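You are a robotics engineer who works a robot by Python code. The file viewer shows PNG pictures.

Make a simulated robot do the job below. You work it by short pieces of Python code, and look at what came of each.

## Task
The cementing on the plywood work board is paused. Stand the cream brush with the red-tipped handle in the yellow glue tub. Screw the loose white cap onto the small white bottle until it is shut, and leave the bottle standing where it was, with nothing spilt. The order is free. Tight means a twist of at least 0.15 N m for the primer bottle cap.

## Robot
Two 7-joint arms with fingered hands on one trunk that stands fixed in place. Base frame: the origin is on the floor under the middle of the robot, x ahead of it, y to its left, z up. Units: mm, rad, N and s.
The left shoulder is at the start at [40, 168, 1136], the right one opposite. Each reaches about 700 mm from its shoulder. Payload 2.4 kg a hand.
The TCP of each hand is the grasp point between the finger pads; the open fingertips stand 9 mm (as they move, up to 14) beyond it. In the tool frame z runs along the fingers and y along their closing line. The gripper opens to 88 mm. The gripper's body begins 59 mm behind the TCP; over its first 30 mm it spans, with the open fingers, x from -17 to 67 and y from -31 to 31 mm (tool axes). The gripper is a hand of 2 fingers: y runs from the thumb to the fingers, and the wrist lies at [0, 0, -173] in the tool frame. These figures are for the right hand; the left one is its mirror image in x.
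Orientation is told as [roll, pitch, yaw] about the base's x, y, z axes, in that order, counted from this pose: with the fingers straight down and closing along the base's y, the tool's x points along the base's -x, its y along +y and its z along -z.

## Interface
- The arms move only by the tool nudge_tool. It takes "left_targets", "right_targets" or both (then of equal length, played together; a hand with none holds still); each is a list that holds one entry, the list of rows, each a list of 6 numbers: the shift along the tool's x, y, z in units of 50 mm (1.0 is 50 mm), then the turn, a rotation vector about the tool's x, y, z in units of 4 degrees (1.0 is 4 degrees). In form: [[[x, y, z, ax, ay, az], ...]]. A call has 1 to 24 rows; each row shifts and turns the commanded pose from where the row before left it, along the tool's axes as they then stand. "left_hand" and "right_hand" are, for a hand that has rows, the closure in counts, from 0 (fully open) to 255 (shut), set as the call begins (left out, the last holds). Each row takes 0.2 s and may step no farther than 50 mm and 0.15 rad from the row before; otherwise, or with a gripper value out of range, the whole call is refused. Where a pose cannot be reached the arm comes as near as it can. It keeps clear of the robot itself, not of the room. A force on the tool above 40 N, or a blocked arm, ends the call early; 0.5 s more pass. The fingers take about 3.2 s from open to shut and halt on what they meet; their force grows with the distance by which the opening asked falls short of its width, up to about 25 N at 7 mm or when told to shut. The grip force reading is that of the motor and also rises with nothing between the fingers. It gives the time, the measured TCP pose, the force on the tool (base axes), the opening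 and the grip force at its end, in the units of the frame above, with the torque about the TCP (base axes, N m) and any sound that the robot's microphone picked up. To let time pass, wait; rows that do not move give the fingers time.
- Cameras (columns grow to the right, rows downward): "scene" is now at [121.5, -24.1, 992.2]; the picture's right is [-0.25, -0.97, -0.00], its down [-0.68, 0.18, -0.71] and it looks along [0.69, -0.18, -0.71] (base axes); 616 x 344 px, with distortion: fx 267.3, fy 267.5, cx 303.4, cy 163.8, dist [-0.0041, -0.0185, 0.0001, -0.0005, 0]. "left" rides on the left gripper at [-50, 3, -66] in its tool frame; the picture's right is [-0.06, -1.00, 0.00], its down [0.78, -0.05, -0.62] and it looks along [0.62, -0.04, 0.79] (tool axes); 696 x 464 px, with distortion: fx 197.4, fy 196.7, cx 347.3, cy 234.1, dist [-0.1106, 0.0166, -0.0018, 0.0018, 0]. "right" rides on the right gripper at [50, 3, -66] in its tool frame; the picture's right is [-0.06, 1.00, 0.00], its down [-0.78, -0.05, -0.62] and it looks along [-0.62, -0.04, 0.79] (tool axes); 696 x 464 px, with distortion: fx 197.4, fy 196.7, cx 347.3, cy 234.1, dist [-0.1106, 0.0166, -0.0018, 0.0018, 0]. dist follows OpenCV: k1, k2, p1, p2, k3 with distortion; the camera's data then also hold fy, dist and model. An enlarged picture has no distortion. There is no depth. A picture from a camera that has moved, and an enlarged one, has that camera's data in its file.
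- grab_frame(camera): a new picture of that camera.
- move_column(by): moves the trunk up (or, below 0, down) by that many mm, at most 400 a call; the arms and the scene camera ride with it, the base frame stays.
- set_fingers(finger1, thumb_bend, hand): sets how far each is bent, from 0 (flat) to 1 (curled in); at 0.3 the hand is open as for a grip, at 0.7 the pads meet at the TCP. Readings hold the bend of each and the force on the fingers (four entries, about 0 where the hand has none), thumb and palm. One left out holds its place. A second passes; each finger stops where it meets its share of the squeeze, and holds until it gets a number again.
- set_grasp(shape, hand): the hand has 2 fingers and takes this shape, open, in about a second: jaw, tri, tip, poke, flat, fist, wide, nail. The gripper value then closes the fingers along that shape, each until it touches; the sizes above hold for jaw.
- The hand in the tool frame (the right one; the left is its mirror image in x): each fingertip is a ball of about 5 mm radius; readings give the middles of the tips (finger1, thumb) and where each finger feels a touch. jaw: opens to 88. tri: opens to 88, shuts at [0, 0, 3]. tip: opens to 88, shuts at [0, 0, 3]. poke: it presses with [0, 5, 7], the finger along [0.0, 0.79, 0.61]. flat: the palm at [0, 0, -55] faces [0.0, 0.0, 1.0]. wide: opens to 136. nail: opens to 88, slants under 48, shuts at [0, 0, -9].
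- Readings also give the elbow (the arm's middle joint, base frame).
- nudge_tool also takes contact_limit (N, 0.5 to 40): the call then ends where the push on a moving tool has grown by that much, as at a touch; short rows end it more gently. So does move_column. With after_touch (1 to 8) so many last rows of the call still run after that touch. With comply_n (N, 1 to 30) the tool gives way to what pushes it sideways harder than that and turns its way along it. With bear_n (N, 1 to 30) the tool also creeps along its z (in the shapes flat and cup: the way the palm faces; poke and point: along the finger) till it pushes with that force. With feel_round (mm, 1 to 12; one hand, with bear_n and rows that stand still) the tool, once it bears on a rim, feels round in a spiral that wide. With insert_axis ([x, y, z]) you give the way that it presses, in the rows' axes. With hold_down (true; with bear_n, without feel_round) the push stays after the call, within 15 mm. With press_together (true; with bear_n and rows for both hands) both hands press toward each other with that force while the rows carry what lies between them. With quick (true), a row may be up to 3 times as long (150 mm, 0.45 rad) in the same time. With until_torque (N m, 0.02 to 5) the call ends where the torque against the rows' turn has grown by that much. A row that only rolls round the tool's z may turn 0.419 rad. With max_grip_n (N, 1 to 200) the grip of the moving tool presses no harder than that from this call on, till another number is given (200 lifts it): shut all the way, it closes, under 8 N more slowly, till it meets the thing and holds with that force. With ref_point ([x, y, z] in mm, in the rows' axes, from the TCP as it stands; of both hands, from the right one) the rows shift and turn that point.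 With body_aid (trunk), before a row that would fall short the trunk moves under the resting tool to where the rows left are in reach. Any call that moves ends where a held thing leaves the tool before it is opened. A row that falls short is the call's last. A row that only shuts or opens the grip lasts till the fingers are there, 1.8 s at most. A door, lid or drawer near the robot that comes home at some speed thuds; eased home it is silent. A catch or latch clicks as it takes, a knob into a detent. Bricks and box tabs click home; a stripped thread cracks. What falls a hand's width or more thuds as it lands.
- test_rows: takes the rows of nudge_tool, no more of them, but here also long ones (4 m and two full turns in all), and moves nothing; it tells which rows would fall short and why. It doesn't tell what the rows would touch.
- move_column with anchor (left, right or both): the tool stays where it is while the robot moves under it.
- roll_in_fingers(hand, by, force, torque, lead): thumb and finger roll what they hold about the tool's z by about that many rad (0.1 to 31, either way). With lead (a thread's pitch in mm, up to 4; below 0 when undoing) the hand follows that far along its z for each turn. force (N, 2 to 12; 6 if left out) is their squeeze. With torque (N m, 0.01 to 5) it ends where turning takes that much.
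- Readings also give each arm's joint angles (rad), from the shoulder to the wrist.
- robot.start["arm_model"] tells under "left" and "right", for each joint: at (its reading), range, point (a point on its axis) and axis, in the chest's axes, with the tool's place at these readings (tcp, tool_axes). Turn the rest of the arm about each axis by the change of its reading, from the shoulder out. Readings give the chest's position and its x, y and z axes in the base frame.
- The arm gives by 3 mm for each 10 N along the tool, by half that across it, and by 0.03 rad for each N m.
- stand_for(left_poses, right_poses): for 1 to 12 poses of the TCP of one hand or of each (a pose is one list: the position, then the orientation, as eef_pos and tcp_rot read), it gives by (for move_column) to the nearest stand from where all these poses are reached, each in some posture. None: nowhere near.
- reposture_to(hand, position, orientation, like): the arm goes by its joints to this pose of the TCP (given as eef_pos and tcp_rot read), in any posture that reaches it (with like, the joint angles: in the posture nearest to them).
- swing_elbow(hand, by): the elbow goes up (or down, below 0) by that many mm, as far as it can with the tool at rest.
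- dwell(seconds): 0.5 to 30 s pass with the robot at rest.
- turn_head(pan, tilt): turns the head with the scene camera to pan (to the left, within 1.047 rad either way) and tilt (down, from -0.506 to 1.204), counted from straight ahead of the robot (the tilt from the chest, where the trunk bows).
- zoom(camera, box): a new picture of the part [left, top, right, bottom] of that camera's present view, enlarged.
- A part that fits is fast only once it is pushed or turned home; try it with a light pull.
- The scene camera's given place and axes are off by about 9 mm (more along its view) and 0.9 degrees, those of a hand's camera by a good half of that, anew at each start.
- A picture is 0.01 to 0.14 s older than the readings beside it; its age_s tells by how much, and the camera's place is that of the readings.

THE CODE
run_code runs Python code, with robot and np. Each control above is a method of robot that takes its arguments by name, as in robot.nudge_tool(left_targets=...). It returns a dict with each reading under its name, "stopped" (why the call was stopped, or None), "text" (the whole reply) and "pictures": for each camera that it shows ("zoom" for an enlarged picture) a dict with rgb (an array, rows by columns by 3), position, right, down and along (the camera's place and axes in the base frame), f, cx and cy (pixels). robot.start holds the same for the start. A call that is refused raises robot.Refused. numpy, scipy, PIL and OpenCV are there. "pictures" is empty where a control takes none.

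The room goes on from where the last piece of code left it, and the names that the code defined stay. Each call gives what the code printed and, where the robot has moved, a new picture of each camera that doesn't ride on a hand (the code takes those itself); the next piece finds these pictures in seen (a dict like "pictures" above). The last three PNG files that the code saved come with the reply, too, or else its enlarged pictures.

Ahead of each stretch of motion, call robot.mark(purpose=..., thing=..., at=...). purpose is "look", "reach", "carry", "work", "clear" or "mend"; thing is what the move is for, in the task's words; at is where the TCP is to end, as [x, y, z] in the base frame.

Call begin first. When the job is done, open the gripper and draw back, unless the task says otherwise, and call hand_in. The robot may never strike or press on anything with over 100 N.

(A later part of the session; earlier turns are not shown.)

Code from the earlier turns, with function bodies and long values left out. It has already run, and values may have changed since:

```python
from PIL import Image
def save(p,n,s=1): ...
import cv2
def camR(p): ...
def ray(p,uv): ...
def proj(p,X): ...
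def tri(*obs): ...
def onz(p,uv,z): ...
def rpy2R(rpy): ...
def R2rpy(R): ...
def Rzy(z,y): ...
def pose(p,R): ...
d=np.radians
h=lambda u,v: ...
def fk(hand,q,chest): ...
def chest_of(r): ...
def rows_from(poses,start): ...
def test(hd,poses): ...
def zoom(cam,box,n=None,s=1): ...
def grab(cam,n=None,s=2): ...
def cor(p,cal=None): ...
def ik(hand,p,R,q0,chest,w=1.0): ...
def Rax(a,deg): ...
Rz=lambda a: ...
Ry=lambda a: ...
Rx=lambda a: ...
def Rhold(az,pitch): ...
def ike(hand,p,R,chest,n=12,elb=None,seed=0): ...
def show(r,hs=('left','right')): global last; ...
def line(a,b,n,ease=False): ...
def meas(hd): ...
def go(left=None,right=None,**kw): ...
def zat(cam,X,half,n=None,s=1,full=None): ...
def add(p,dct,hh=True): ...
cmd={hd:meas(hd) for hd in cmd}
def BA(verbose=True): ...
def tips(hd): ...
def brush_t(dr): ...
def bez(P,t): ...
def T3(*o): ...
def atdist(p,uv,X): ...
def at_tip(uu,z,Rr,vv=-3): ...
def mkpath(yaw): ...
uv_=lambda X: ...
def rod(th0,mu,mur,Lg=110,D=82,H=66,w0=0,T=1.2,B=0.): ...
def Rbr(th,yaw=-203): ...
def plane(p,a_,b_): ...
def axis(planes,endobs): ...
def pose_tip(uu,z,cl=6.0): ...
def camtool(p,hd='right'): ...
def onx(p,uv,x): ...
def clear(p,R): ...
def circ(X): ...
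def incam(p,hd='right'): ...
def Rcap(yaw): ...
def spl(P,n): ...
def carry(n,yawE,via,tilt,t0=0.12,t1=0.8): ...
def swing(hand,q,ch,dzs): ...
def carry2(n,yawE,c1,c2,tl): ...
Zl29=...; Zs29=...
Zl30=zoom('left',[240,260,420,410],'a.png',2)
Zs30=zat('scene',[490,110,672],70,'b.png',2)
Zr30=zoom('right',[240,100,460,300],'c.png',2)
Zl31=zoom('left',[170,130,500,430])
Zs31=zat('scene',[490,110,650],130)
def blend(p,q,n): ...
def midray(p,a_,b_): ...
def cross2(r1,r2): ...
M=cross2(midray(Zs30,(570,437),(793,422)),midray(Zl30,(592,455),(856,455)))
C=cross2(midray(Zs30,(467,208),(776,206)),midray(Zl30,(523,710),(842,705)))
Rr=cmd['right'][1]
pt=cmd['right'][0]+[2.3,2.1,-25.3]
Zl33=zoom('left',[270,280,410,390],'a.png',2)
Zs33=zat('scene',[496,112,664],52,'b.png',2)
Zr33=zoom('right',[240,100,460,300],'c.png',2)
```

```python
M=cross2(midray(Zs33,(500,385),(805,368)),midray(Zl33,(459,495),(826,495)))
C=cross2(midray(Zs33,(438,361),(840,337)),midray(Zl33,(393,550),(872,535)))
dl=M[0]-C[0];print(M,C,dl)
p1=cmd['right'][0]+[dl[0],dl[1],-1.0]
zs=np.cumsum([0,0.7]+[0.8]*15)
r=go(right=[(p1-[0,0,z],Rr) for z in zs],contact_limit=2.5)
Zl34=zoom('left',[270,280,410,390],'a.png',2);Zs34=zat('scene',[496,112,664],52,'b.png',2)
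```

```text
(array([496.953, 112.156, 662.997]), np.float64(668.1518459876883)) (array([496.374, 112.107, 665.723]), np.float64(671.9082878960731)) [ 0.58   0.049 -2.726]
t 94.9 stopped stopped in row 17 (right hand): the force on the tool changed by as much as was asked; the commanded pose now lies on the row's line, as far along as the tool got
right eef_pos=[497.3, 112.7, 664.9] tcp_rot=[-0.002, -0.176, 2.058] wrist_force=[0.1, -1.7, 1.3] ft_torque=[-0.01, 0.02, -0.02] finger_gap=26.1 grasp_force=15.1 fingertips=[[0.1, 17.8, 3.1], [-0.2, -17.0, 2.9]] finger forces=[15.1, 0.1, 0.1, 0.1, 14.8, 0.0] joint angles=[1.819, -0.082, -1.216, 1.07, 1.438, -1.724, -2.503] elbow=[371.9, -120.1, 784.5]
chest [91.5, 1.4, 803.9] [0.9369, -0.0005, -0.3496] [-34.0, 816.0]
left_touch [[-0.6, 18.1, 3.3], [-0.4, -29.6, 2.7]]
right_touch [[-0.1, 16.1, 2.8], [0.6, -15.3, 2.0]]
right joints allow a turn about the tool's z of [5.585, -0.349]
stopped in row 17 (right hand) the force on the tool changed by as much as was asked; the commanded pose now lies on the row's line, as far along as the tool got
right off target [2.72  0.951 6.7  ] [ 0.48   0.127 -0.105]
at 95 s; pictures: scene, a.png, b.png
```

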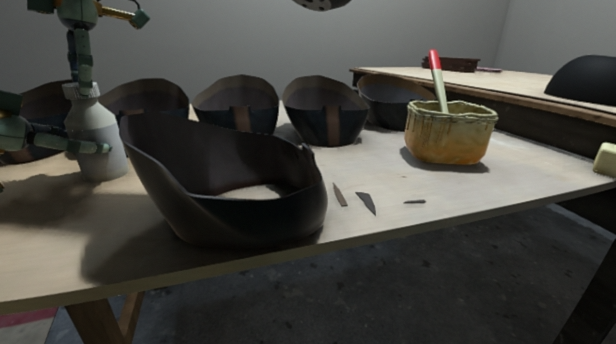

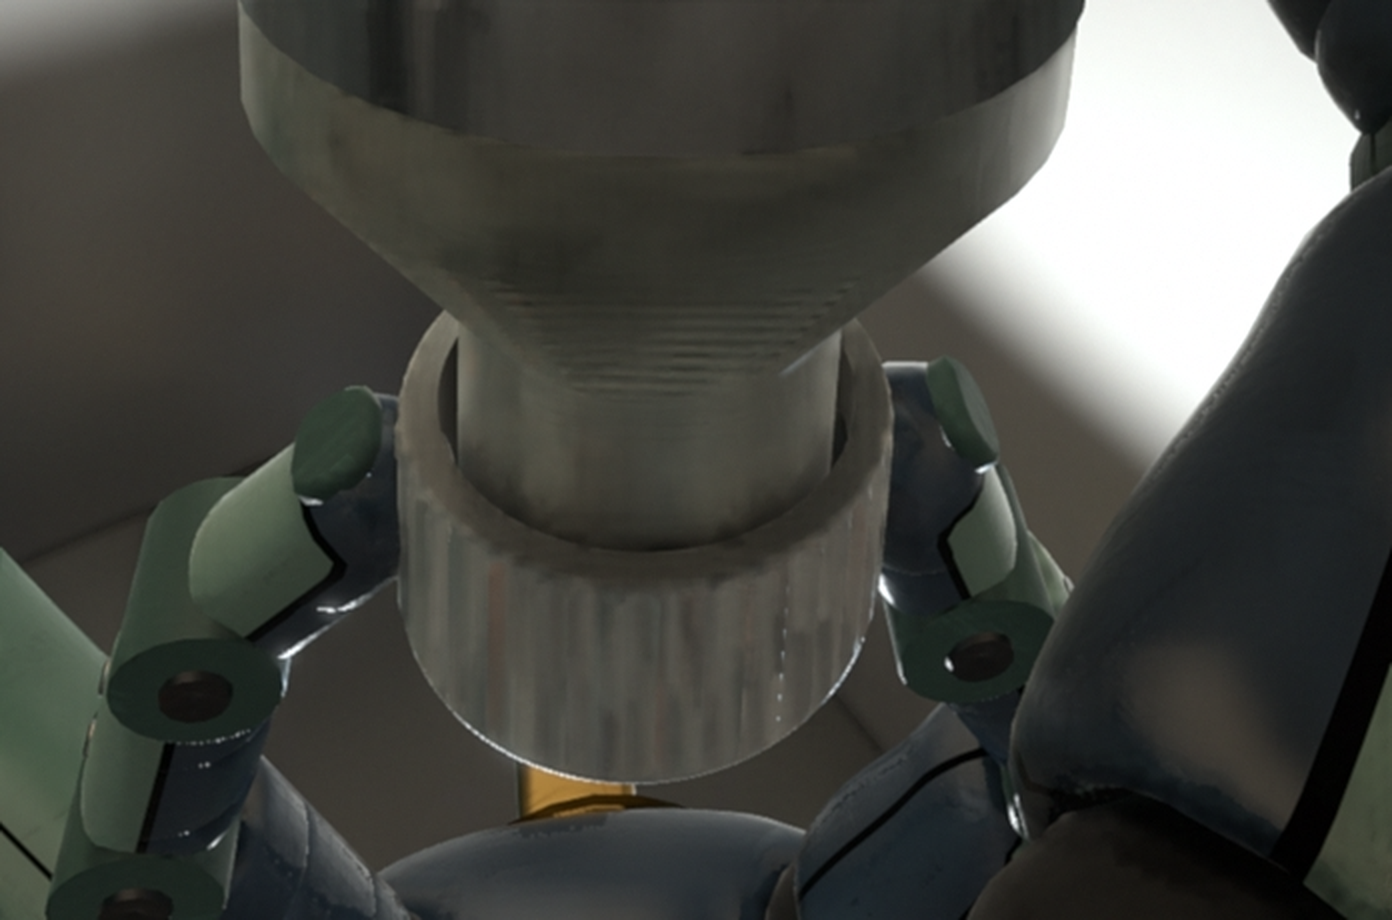

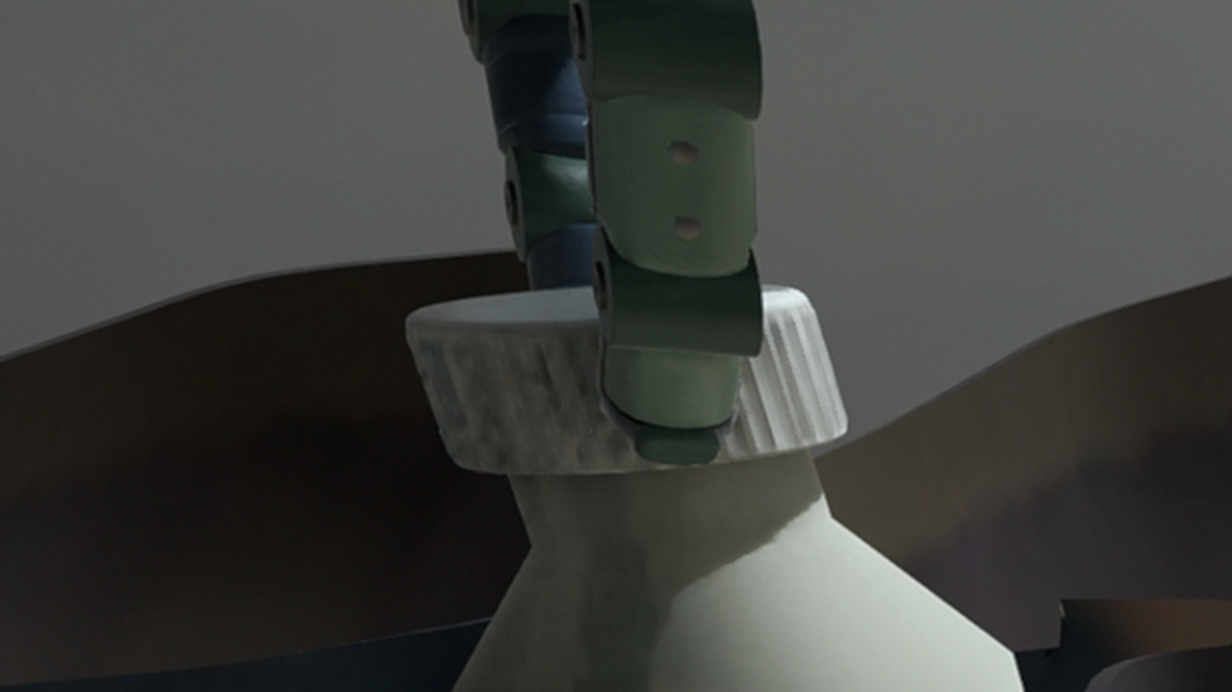

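```python
cmd['right']=(np.array([p1[0],p1[1],661.8]),Rr)
ct=camtool(Zr33);q=dict(ct);q['position']=Rr@ct['position']
for k in('right','down','along'):q[k]=Rr@ct[k]
for z in(2,3,4,5):print(z,circ([onz(q,h(*uv),z) for uv in[(547,612),(826,605),(690,704),(686,515)]]))
best=min((circ([onz(q,h(*uv),z) for uv in[(547,612),(826,605),(690,704),(686,515)]]) for z in np.arange(0,7,.1)),key=lambda c:abs(c[1]-15.45))
c_t=Rr.T@np.r_[best[0],-3.0];print(c_t)
c_t=0.5*(c_t+np.array([-0.5,0.4,3.0]))
down_t=(Rr.T@[0,0,-1.]).tolist()
def turn(deg,n,shift=(0,0,0),pitch=2.0):
    P,R=cmd['right'];c=P+R@c_t;out=[]
    for i in range(1,n+1):
        a_=deg*i/n;Rn=Rz(-a_)@R
        out.append((c-Rn@c_t+np.array(shift)*min(1,i/3)-[0,0,pitch*a_/360],Rn))
    return out
robot.mark(purpose='work',thing='white cap on the small white bottle',at=[497,112,663])
r=go(right=turn(150,20,(0.2,-0.7,0)),bear_n=3,insert_axis=down_t,until_torque=0.2)
print(r['text'][-500:]);print({k:r[k] for k in('left_wrist_force','left_ft_torque','left_fingertips')})
Zl35=zoom('left',[220,180,460,400],'a.png',2);Zs35=zat('scene',[496,112,655],75,'b.png',2);Zr35=zoom('right',[240,100,460,300],'c.png',2)
```

```text
2 (array([-1.626,  1.909]), np.float64(15.55866303044963))
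3 (array([-1.171,  0.913]), np.float64(15.313621863621568))
4 (array([-0.716, -0.084]), np.float64(15.068580696793525))
5 (array([-0.261, -1.08 ]), np.float64(14.823539529965466))
[-1.484  0.566  3.294]
t 99.4 stopped None
right eef_pos=[494.4, 111.7, 662.0] tcp_rot=[0.004, -0.163, -0.557] wrist_force=[0.9, -0.3, 1.8] ft_torque=[0.03, 0.0, 0.01] finger_gap=26.2 grasp_force=15.5 fingertips=[[0.1, 17.8, 3.1], [-0.2, -17.0, 2.9]] finger forces=[15.5, 0.0, 0.0, 0.1, 15.4, 0.1] joint angles=[1.724, -0.199, -1.112, 1.15, 0.99, -1.951, 0.152] elbow=[361.4, -91.3, 760.1]
chest [91.4, 1.5, 803.9] [0.9369, -0.0005, -0.3495] [-34.0, 816.0]
left_touch [[0.4, 17.8, 3.2], [0.0, -28.9, 2.7]]
right_touch [[-0.9, 16.3, 3.3], [0.1, -13.5, 2.5]]
right joints allow a turn about the tool's z of [2.793, -3.142]
right off target [ 2.282 -0.836  1.033] [0.33  0.102 0.124]
, 0.0, 0.1, 15.4, 0.1]
right_fingertips: [[0.1, 17.8, 3.1], [-0.2, -17.0, 2.9]]
right_touch: [[-0.9, 16.3, 3.3], [0.1, -13.5, 2.5]]
right_joint angles: [1.724, -0.199, -1.112, 1.15, 0.99, -1.951, 0.152]
right_elbow: [361.4, -91.3, 760.1]
right joints allow a turn about the tool's z of: [2.793, -3.142]
trunk travel left (down, up): [-34.0, 816.0]
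chest position: [91.4, 1.5, 803.9]
chest axes: [[0.9369, -0.0005, -0.3495], [0.0, 1.0, -0.0016], [0.3495, 0.0015, 0.9369]]
head pan, tilt: [-0.298, 0.4]
{'left_wrist_force': [-0.9, 0.0, -0.4], 'left_ft_torque': [-0.01, 0.01, -0.03], 'left_fingertips': [[0.4, 20.4, 3.6], [0.1, -32.1, 2.1]]}
at 99 s; pictures: scene, a.png, b.png, c.png
```

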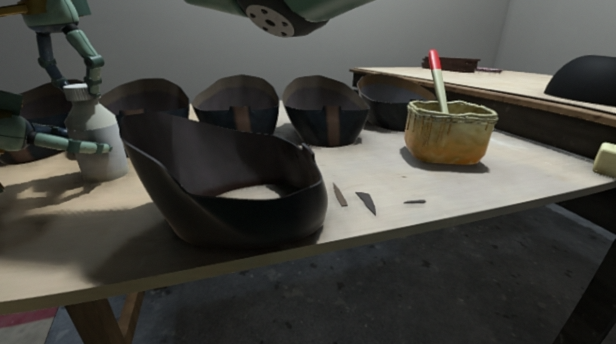

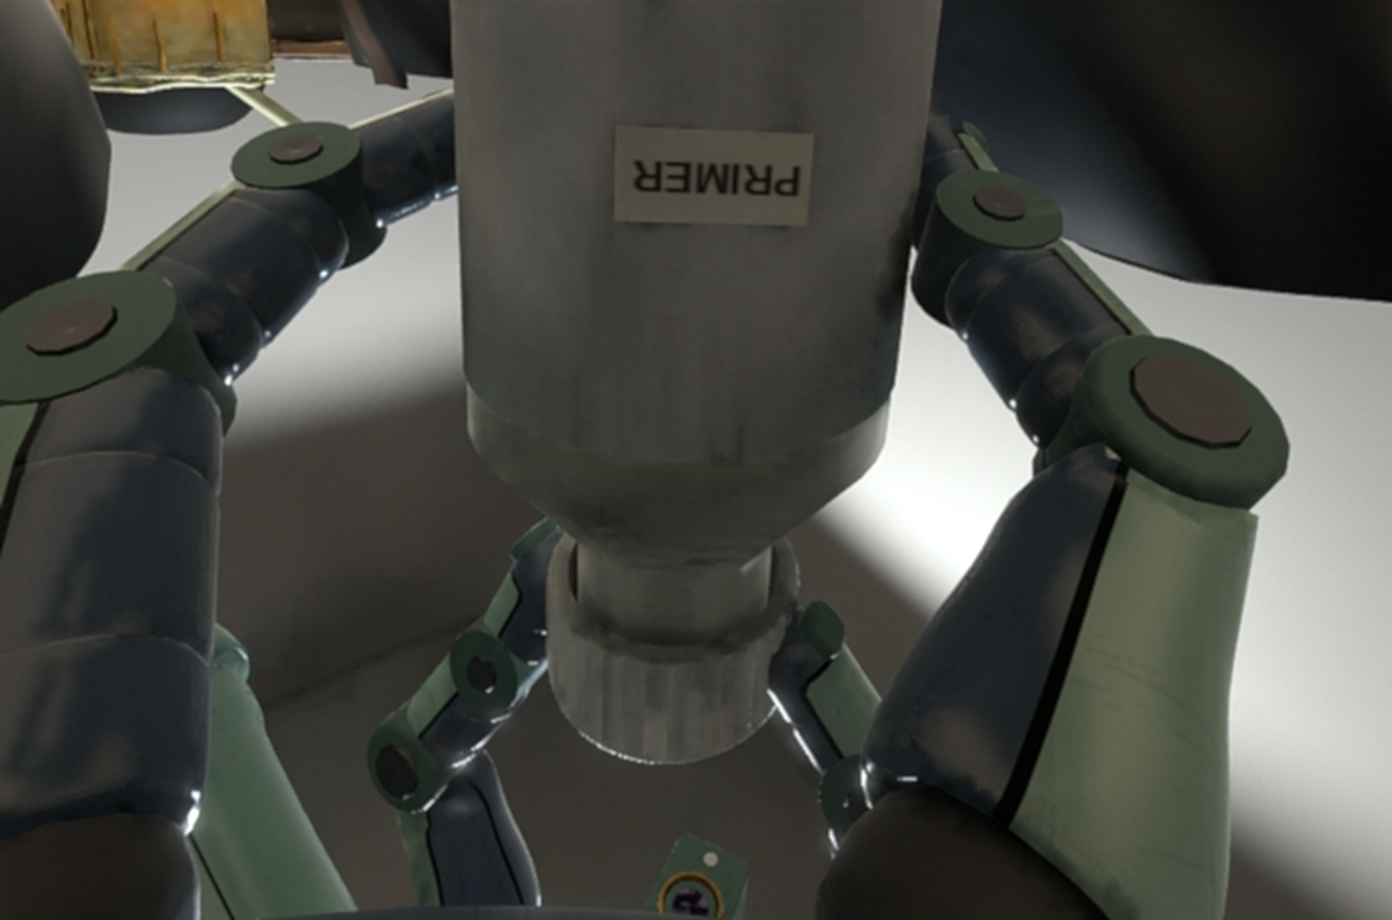

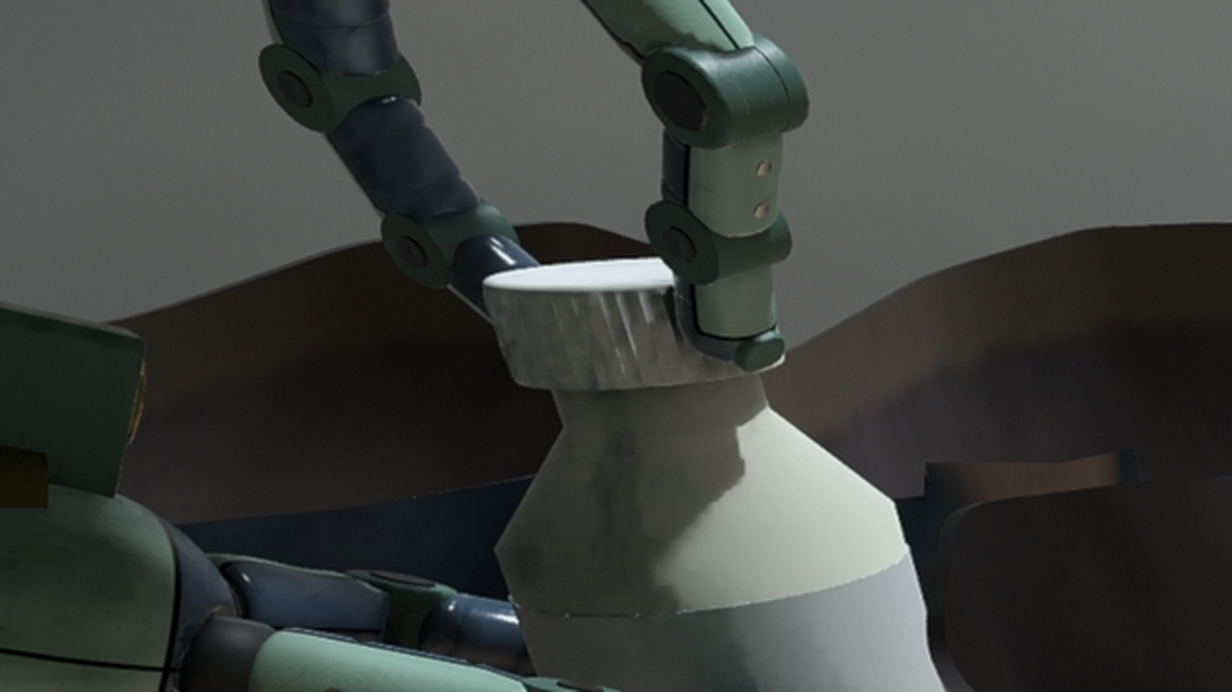

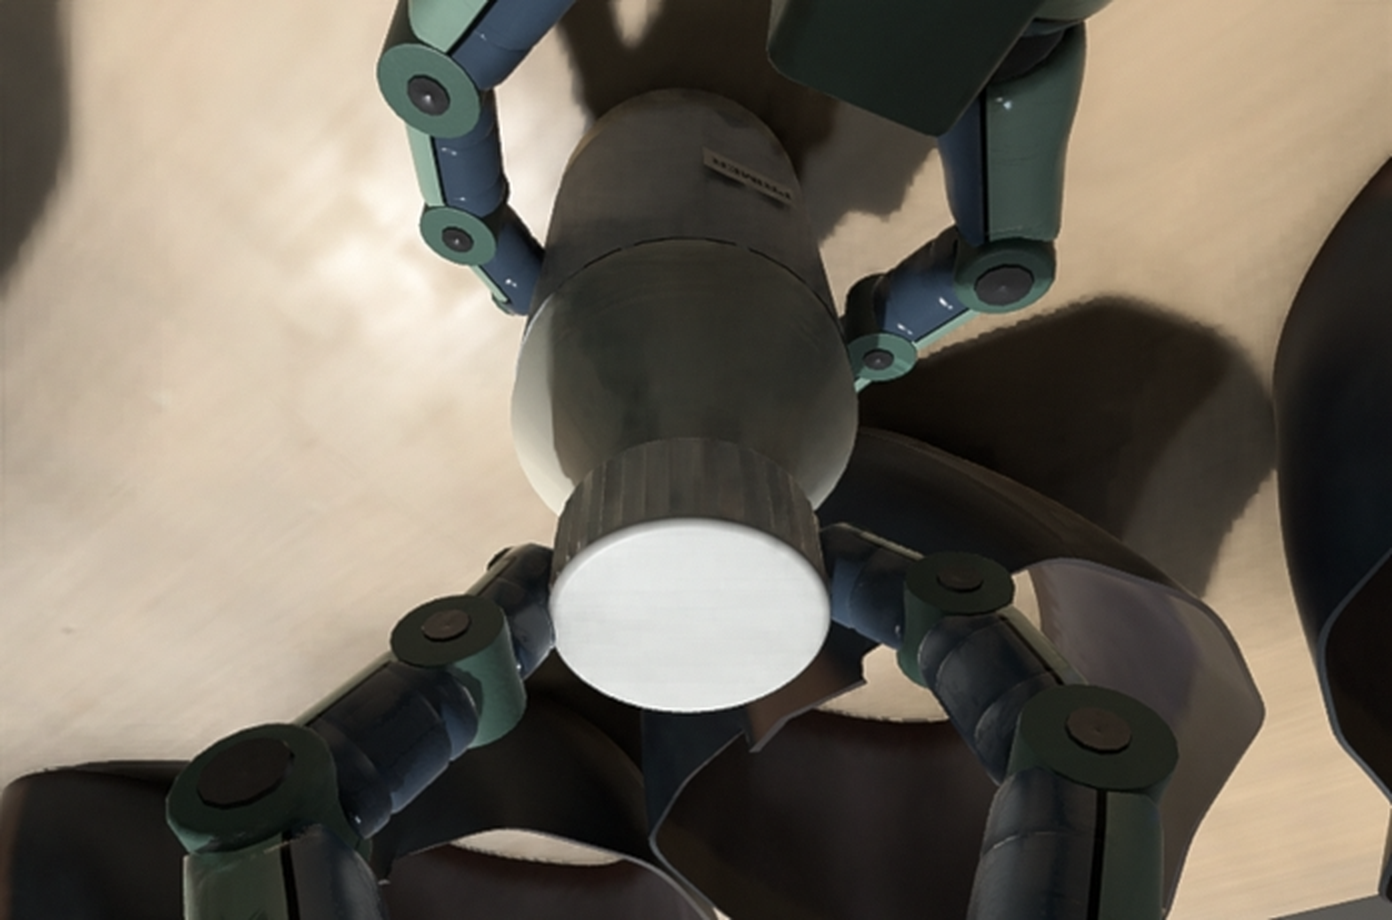

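```python
cmd['right']=(cmd['right'][0],Rz(-150)@Rr)
path=turn(156,23);tx=test('right',path);print(tx)
if 'every row' in tx:
    r=go(right=path,bear_n=3,insert_axis=down_t,until_torque=0.2)
    print({k:r[k] for k in('left_wrist_force','left_ft_torque','left_fingertips')})
    Zl36=zoom('left',[220,180,460,400],'a.png',2);Zs36=zat('scene',[496,112,655],75,'b.png',2);Zr36=zoom('right',[240,100,460,300],'c.png',2)
```

```text
every row is in reach
right fingertips at the last pose, as now bent (base frame): [[495.0, 95.0, 659.0], [500.0, 130.0, 660.0]]
t 103.8 stopped stopped in row 19 (right hand): the torque grew by the amount asked; the commanded pose is now the measured one
right eef_pos=[497.1, 113.8, 661.9] tcp_rot=[-0.004, -0.168, -2.689] wrist_force=[-1.0, -0.9, 1.9] ft_torque=[-0.02, 0.01, 0.13] finger_gap=25.9 grasp_force=14.7 fingertips=[[0.1, 17.8, 3.1], [-0.2, -17.0, 2.9]] finger forces=[16.2, 0.0, 0.0, 0.1, 16.2, 0.1] joint angles=[1.745, -0.382, -0.84, 0.682, 0.89, -2.042, 2.018] elbow=[348.4, -48.2, 774.4]
chest [91.5, 1.7, 803.9] [0.9369, -0.0006, -0.3496] [-34.0, 816.0]
left_touch [[-0.5, 16.7, 2.6], [0.1, -29.6, 2.9]]
right_touch [[0.4, 15.0, 2.1], [0.5, -13.6, 2.2]]
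right joints allow a turn about the tool's z of [0.873, -5.061]
stopped in row 19 (right hand) the torque grew by the amount asked; the commanded pose is now the measured one
right off target [-0.385  2.218  0.767] [ 0.222  0.061 33.893]
{'left_wrist_force': [1.1, 0.6, -0.7], 'left_ft_torque': [0.0, 0.01, -0.15], 'left_fingertips': [[0.0, 19.0, 2.9], [0.1, -32.1, 2.1]]}
at 104 s; pictures: scene, a.png, b.png, c.png
```

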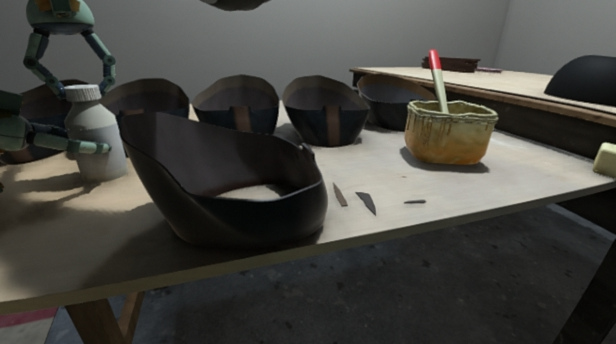

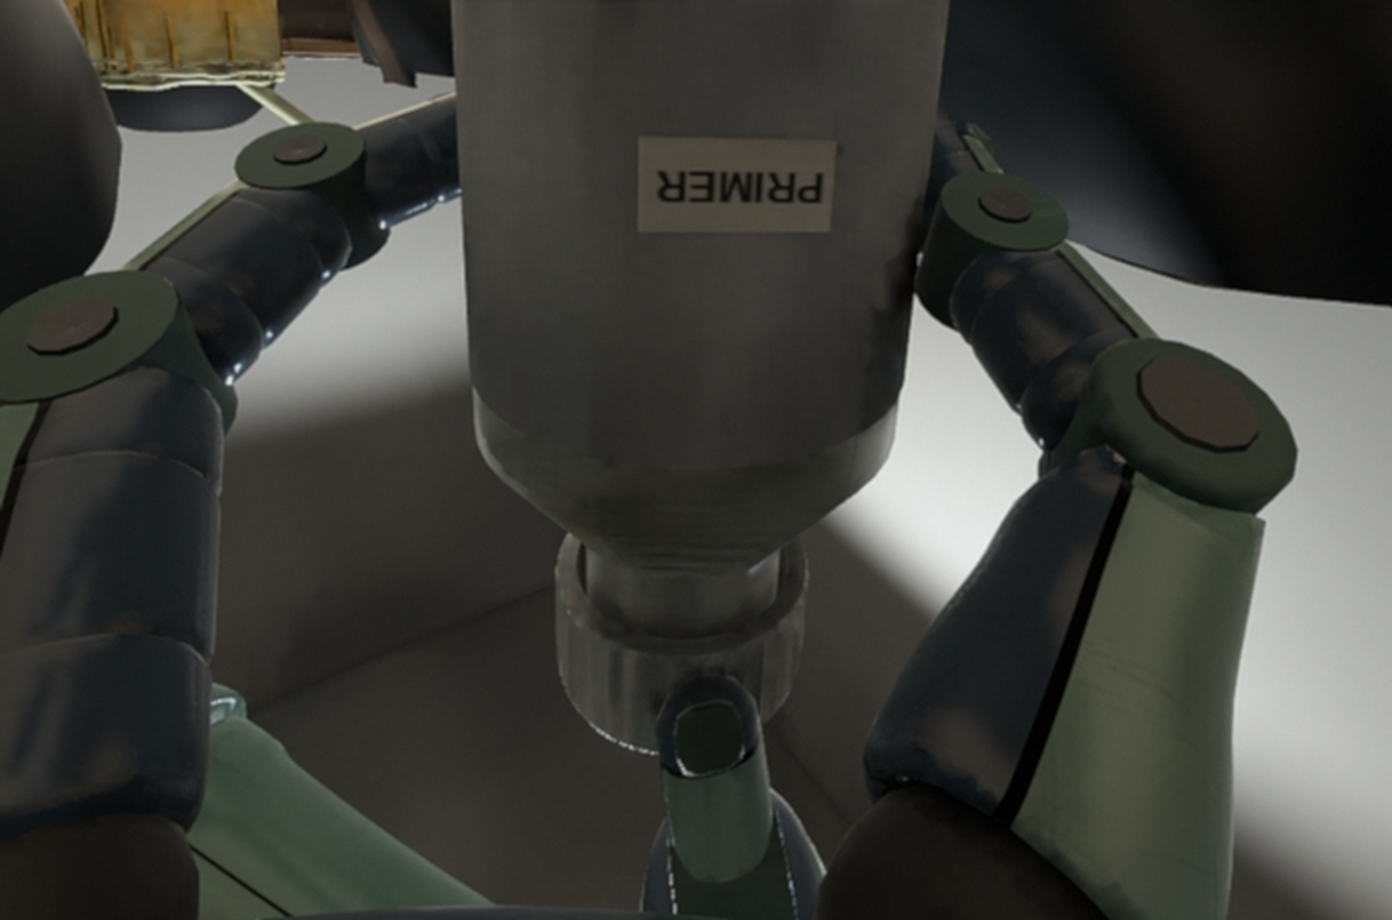

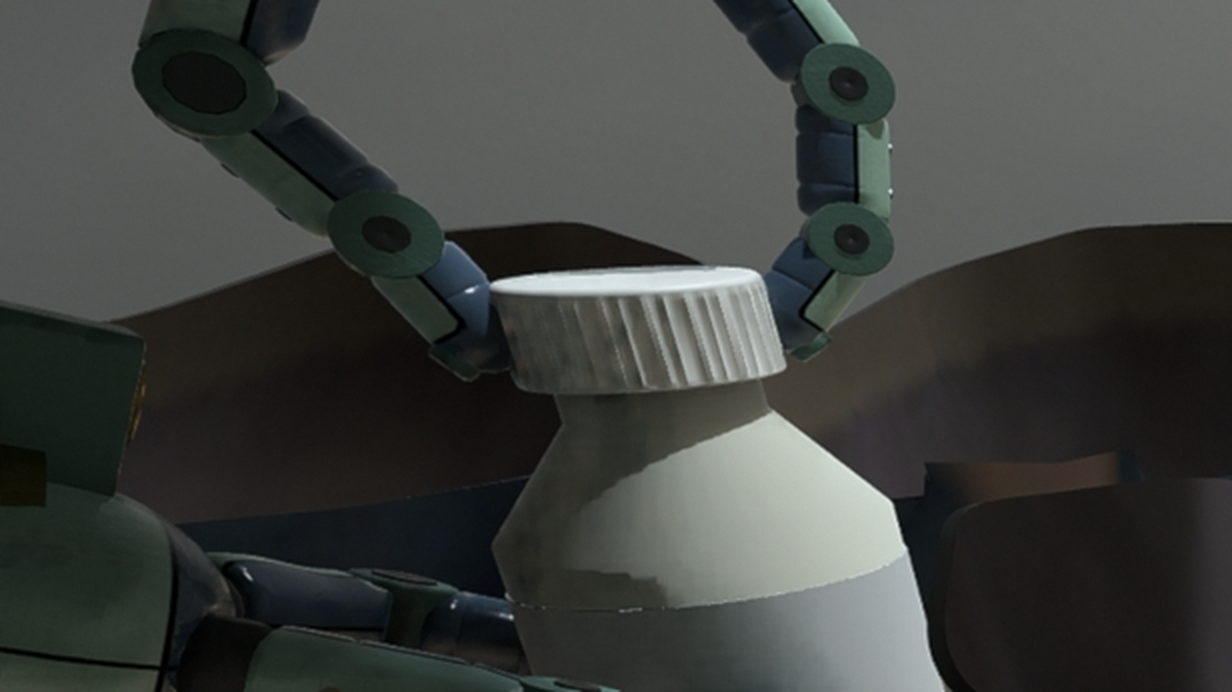

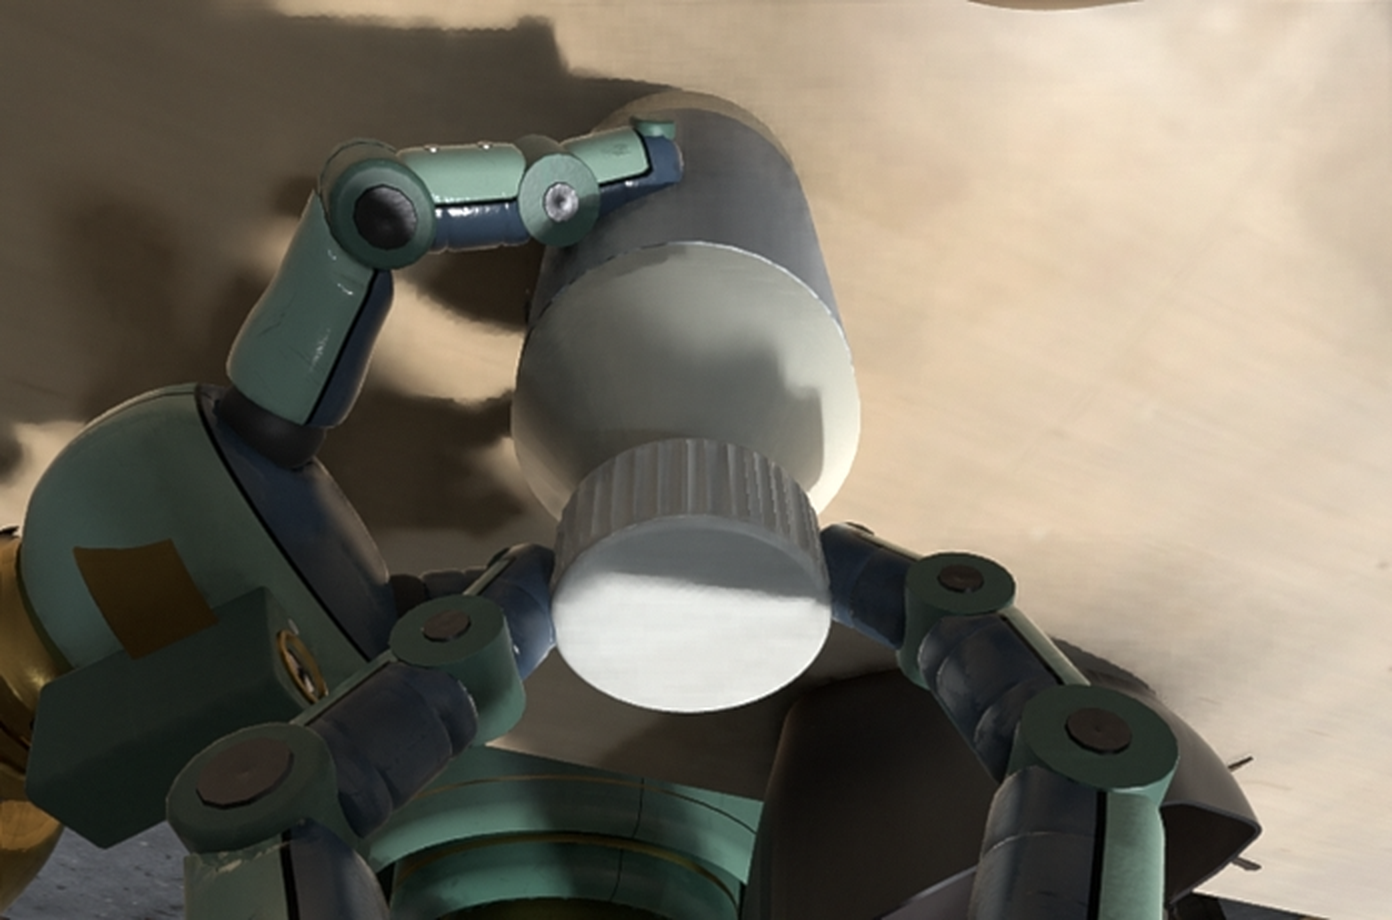

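```python
r=go(right=turn(12,12,pitch=0),until_torque=0.12)
print({k:r[k] for k in('left_wrist_force','left_ft_torque','left_fingertips')})
Zl37=zoom('left',[220,180,460,400],'a.png',2);Zs37=zat('scene',[496,112,655],75,'b.png',2)
```

```text
t 107.0 stopped None
right eef_pos=[497.4, 113.8, 661.7] tcp_rot=[-0.001, -0.167, -2.907] wrist_force=[2.4, 0.4, 2.0] ft_torque=[0.0, 0.0, 0.26] finger_gap=25.2 grasp_force=14.7 fingertips=[[0.1, 17.8, 3.1], [-0.2, -17.0, 2.9]] finger forces=[15.6, 0.1, 0.0, 0.0, 12.9, 0.1] joint angles=[1.862, -0.291, -1.203, 0.7, 1.346, -1.892, 2.311] elbow=[356.8, -66.5, 798.0]
chest [89.7, -0.1, 806.2] [0.9374, -0.0006, -0.3483] [-34.0, 816.0]
left_touch [[-0.2, 17.0, 3.1], [-0.1, -29.5, 2.6]]
right_touch [[-0.3, 15.7, 3.1], [-0.3, -13.8, 2.1]]
right joints allow a turn about the tool's z of [0.698, -5.236]
right off target [ 0.1    0.262 -0.2  ] [-0.151 -0.096 -0.462]
{'left_wrist_force': [-1.7, -0.7, 0.5], 'left_ft_torque': [0.05, -0.04, -0.24], 'left_fingertips': [[-0.8, 19.8, 4.0], [0.6, -32.3, 1.9]]}
at 107 s; pictures: scene, a.png, b.png
```

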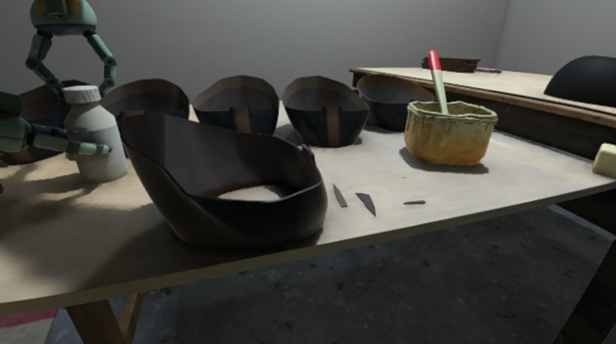

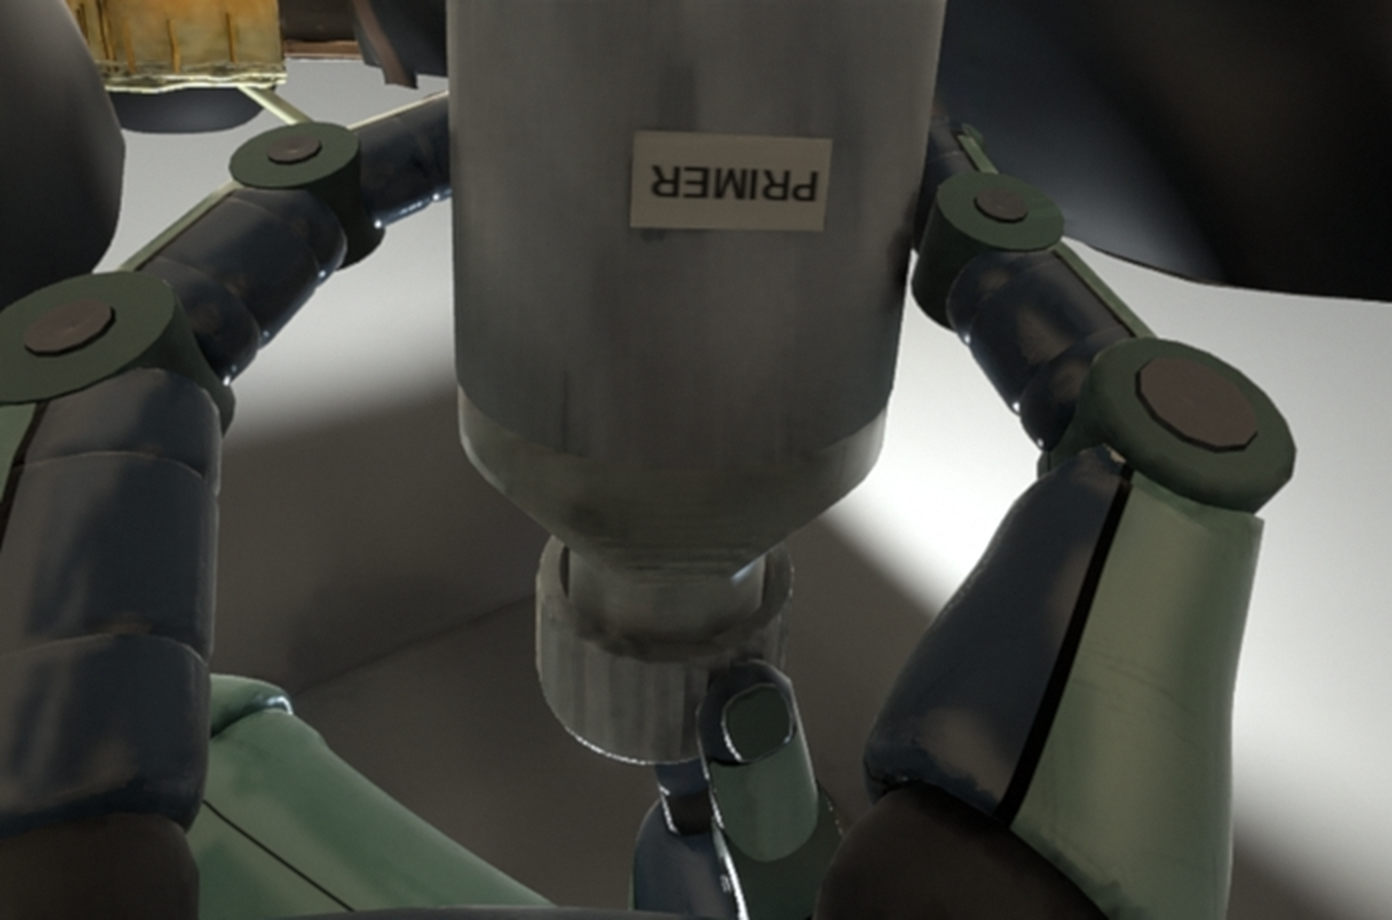

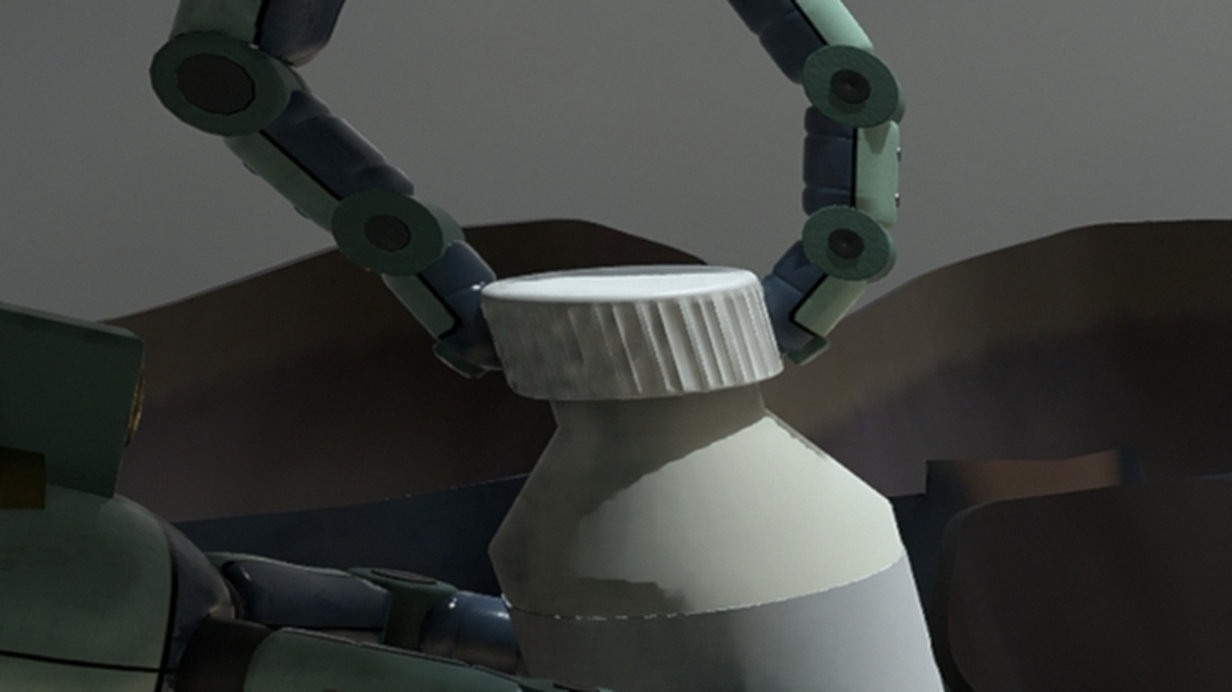

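```python
P,R=cmd['right']
pend=np.array([450,-40,760.])
robot.mark(purpose='clear',thing='white cap',at=pend.tolist())
r=go(right=[(P,R)]*3,right_hand=125)
n=12;ts=np.linspace(0,1,n+1)[1:]
pr=[(bez([P,P+[0,0,45],P+[-10,-30,95],pend],0.5*t+0.5*(3*t*t-2*t**3)),Rz(45*max(0,(t-.3)/.7)**1.3)@R) for t in ts]
print(test('right',pr),np.linalg.norm(np.array(rows_from(pr,cmd['right']))[:,3:],axis=1).max()*d(4))
Zs38=zat('scene',[496,112,630],110,'b.png',2)
```

```text
t 109.1 stopped None
right eef_pos=[497.1, 113.9, 661.5] tcp_rot=[-0.001, -0.169, -2.907] wrist_force=[-0.9, 0.6, 0.1] ft_torque=[-0.01, 0.03, 0.03] finger_gap=44.9 grasp_force=0.1 fingertips=[[0.6, 28.0, 3.1], [-0.1, -27.3, 3.8]] finger forces=[0.1, 0.0, 0.0, 0.0, 0.1, 0.1] joint angles=[1.861, -0.291, -1.201, 0.705, 1.346, -1.894, 2.316] elbow=[358.3, -65.3, 791.3]
chest [89.8, -0.1, 806.1] [0.9373, -0.0006, -0.3486] [-34.0, 816.0]
left_mean force [-0.57, 0.14, 0.18]
left_touch [[-0.3, 18.1, 2.7], [0.5, -29.4, 3.1]]
right_mean force [0.81, 0.15, 0.71]
right joints allow a turn about the tool's z of [0.698, -5.236]
right off target [-0.2    0.362 -0.4  ] [-0.178  0.016 -0.462]
every row is in reach
right fingertips at the last pose, as now bent (base frame): [[472.0, -54.0, 757.0], [424.0, -25.0, 757.0]] 0.11931563033429034
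at 109 s; pictures: scene, b.png
```

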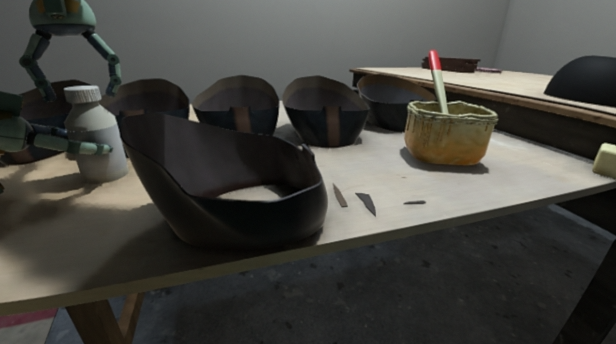

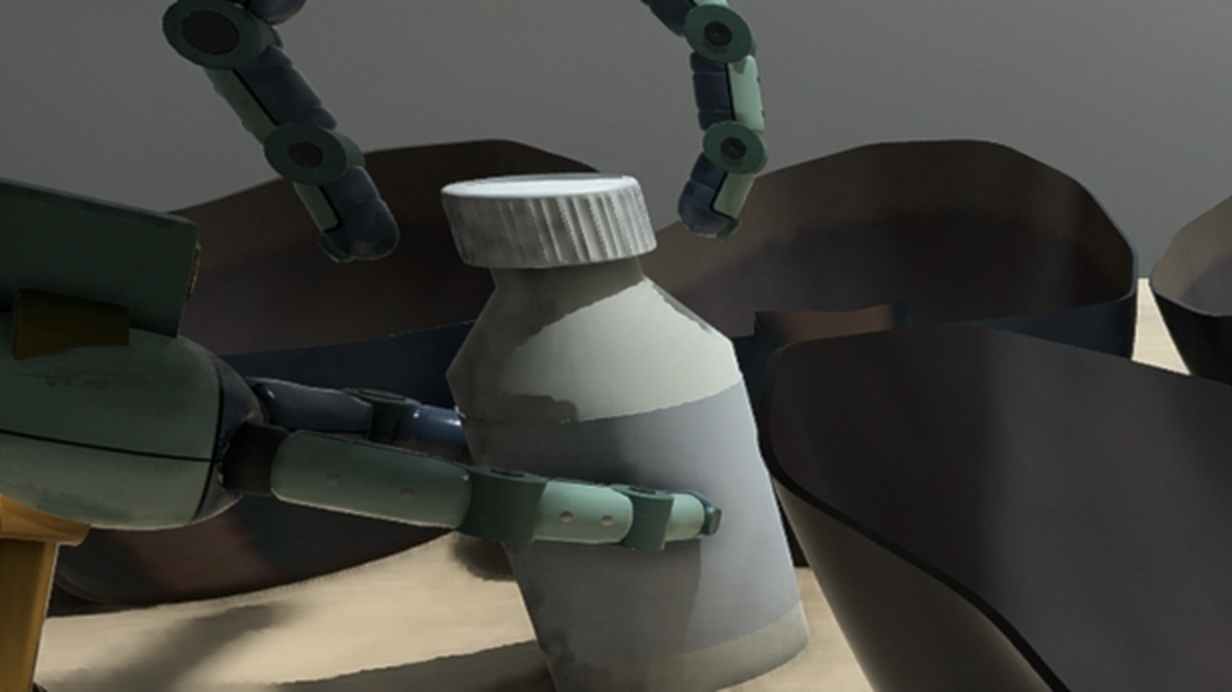

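```python
PL,RL=cmd['left'];endL=PL-RL[:,2]*95+[0,0,45]
n=20;ts=np.linspace(0,1,15)[1:]
pr=[(bez([P,P+[0,0,60],P+[-10,-30,100],pend],0.7*t+0.3*(3*t*t-2*t**3)),Rz(45*max(0,(t-.3)/.7)**1.3)@R) for t in ts];pr+=[pr[-1]]*6
pl=[(PL,RL)]*11+[(bez([PL,PL-RL[:,2]*70,endL],0.4*t+0.6*(3*t*t-2*t**3)),RL) for t in np.linspace(0,1,10)[1:]]
tx=test('left',pl)+test('right',pr);print(tx)
if 'short' not in tx:
    robot.mark(purpose='clear',thing='small white bottle',at=endL.tolist())
    r=go(left=pl,right=pr,left_hand=0,right_hand=0)
    Zs39=zat('scene',[494,110,615],100,'a.png',2);Zs40=zat('scene',[480,-380,630],130,'b.png',2);R9=grab('right','c.png')
```

```text
every row is in reach
left fingertips at the last pose, as now bent (base frame): [[426.0, 168.0, 685.0], [468.0, 199.0, 686.0]]every row is in reach
right fingertips at the last pose, as now bent (base frame): [[472.0, -54.0, 757.0], [424.0, -25.0, 757.0]]
t 114.3 stopped None
left eef_pos=[441.6, 180.8, 686.7] tcp_rot=[0.015, 1.142, 2.186] wrist_force=[-0.2, -0.7, -0.2] ft_torque=[0.02, 0.0, -0.01] finger_gap=87.6 grasp_force=0.0 fingertips=[[0.4, 48.9, 3.9], [0.0, -49.8, 3.1]] finger forces=[0.1, 0.0, 0.1, 0.0, 0.1, 0.0] joint angles=[0.339, 1.168, 0.101, 2.203, 1.791, -0.827, -2.105] elbow=[132.1, 418.3, 693.1]
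right eef_pos=[449.1, -38.6, 760.5] tcp_rot=[-0.004, -0.171, -2.12] wrist_force=[-0.4, -0.1, -0.1] ft_torque=[0.01, 0.01, 0.02] finger_gap=88.1 grasp_force=0.1 fingertips=[[0.3, 50.0, 4.6], [0.0, -49.2, 2.6]] finger forces=[0.0, 0.0, 0.0, 0.1, 0.0, 0.0] joint angles=[2.372, 0.356, -1.688, 1.555, 2.018, -1.785, 1.74] elbow=[344.8, -235.9, 907.2]
chest [90.6, 0.9, 806.4] [0.9369, -0.0004, -0.3495] [-34.0, 816.0]
left joints allow a turn about the tool's z of [0.873, -5.411]
right joints allow a turn about the tool's z of [1.745, -4.712]
left off target [ 0.542 -1.052 -0.834] [-0.56   0.046 -0.532]
right off target [-0.9  1.4  0.5] [-0.147  0.089 -0.399]
at 114 s; pictures: scene, a.png, b.png, c.png
```

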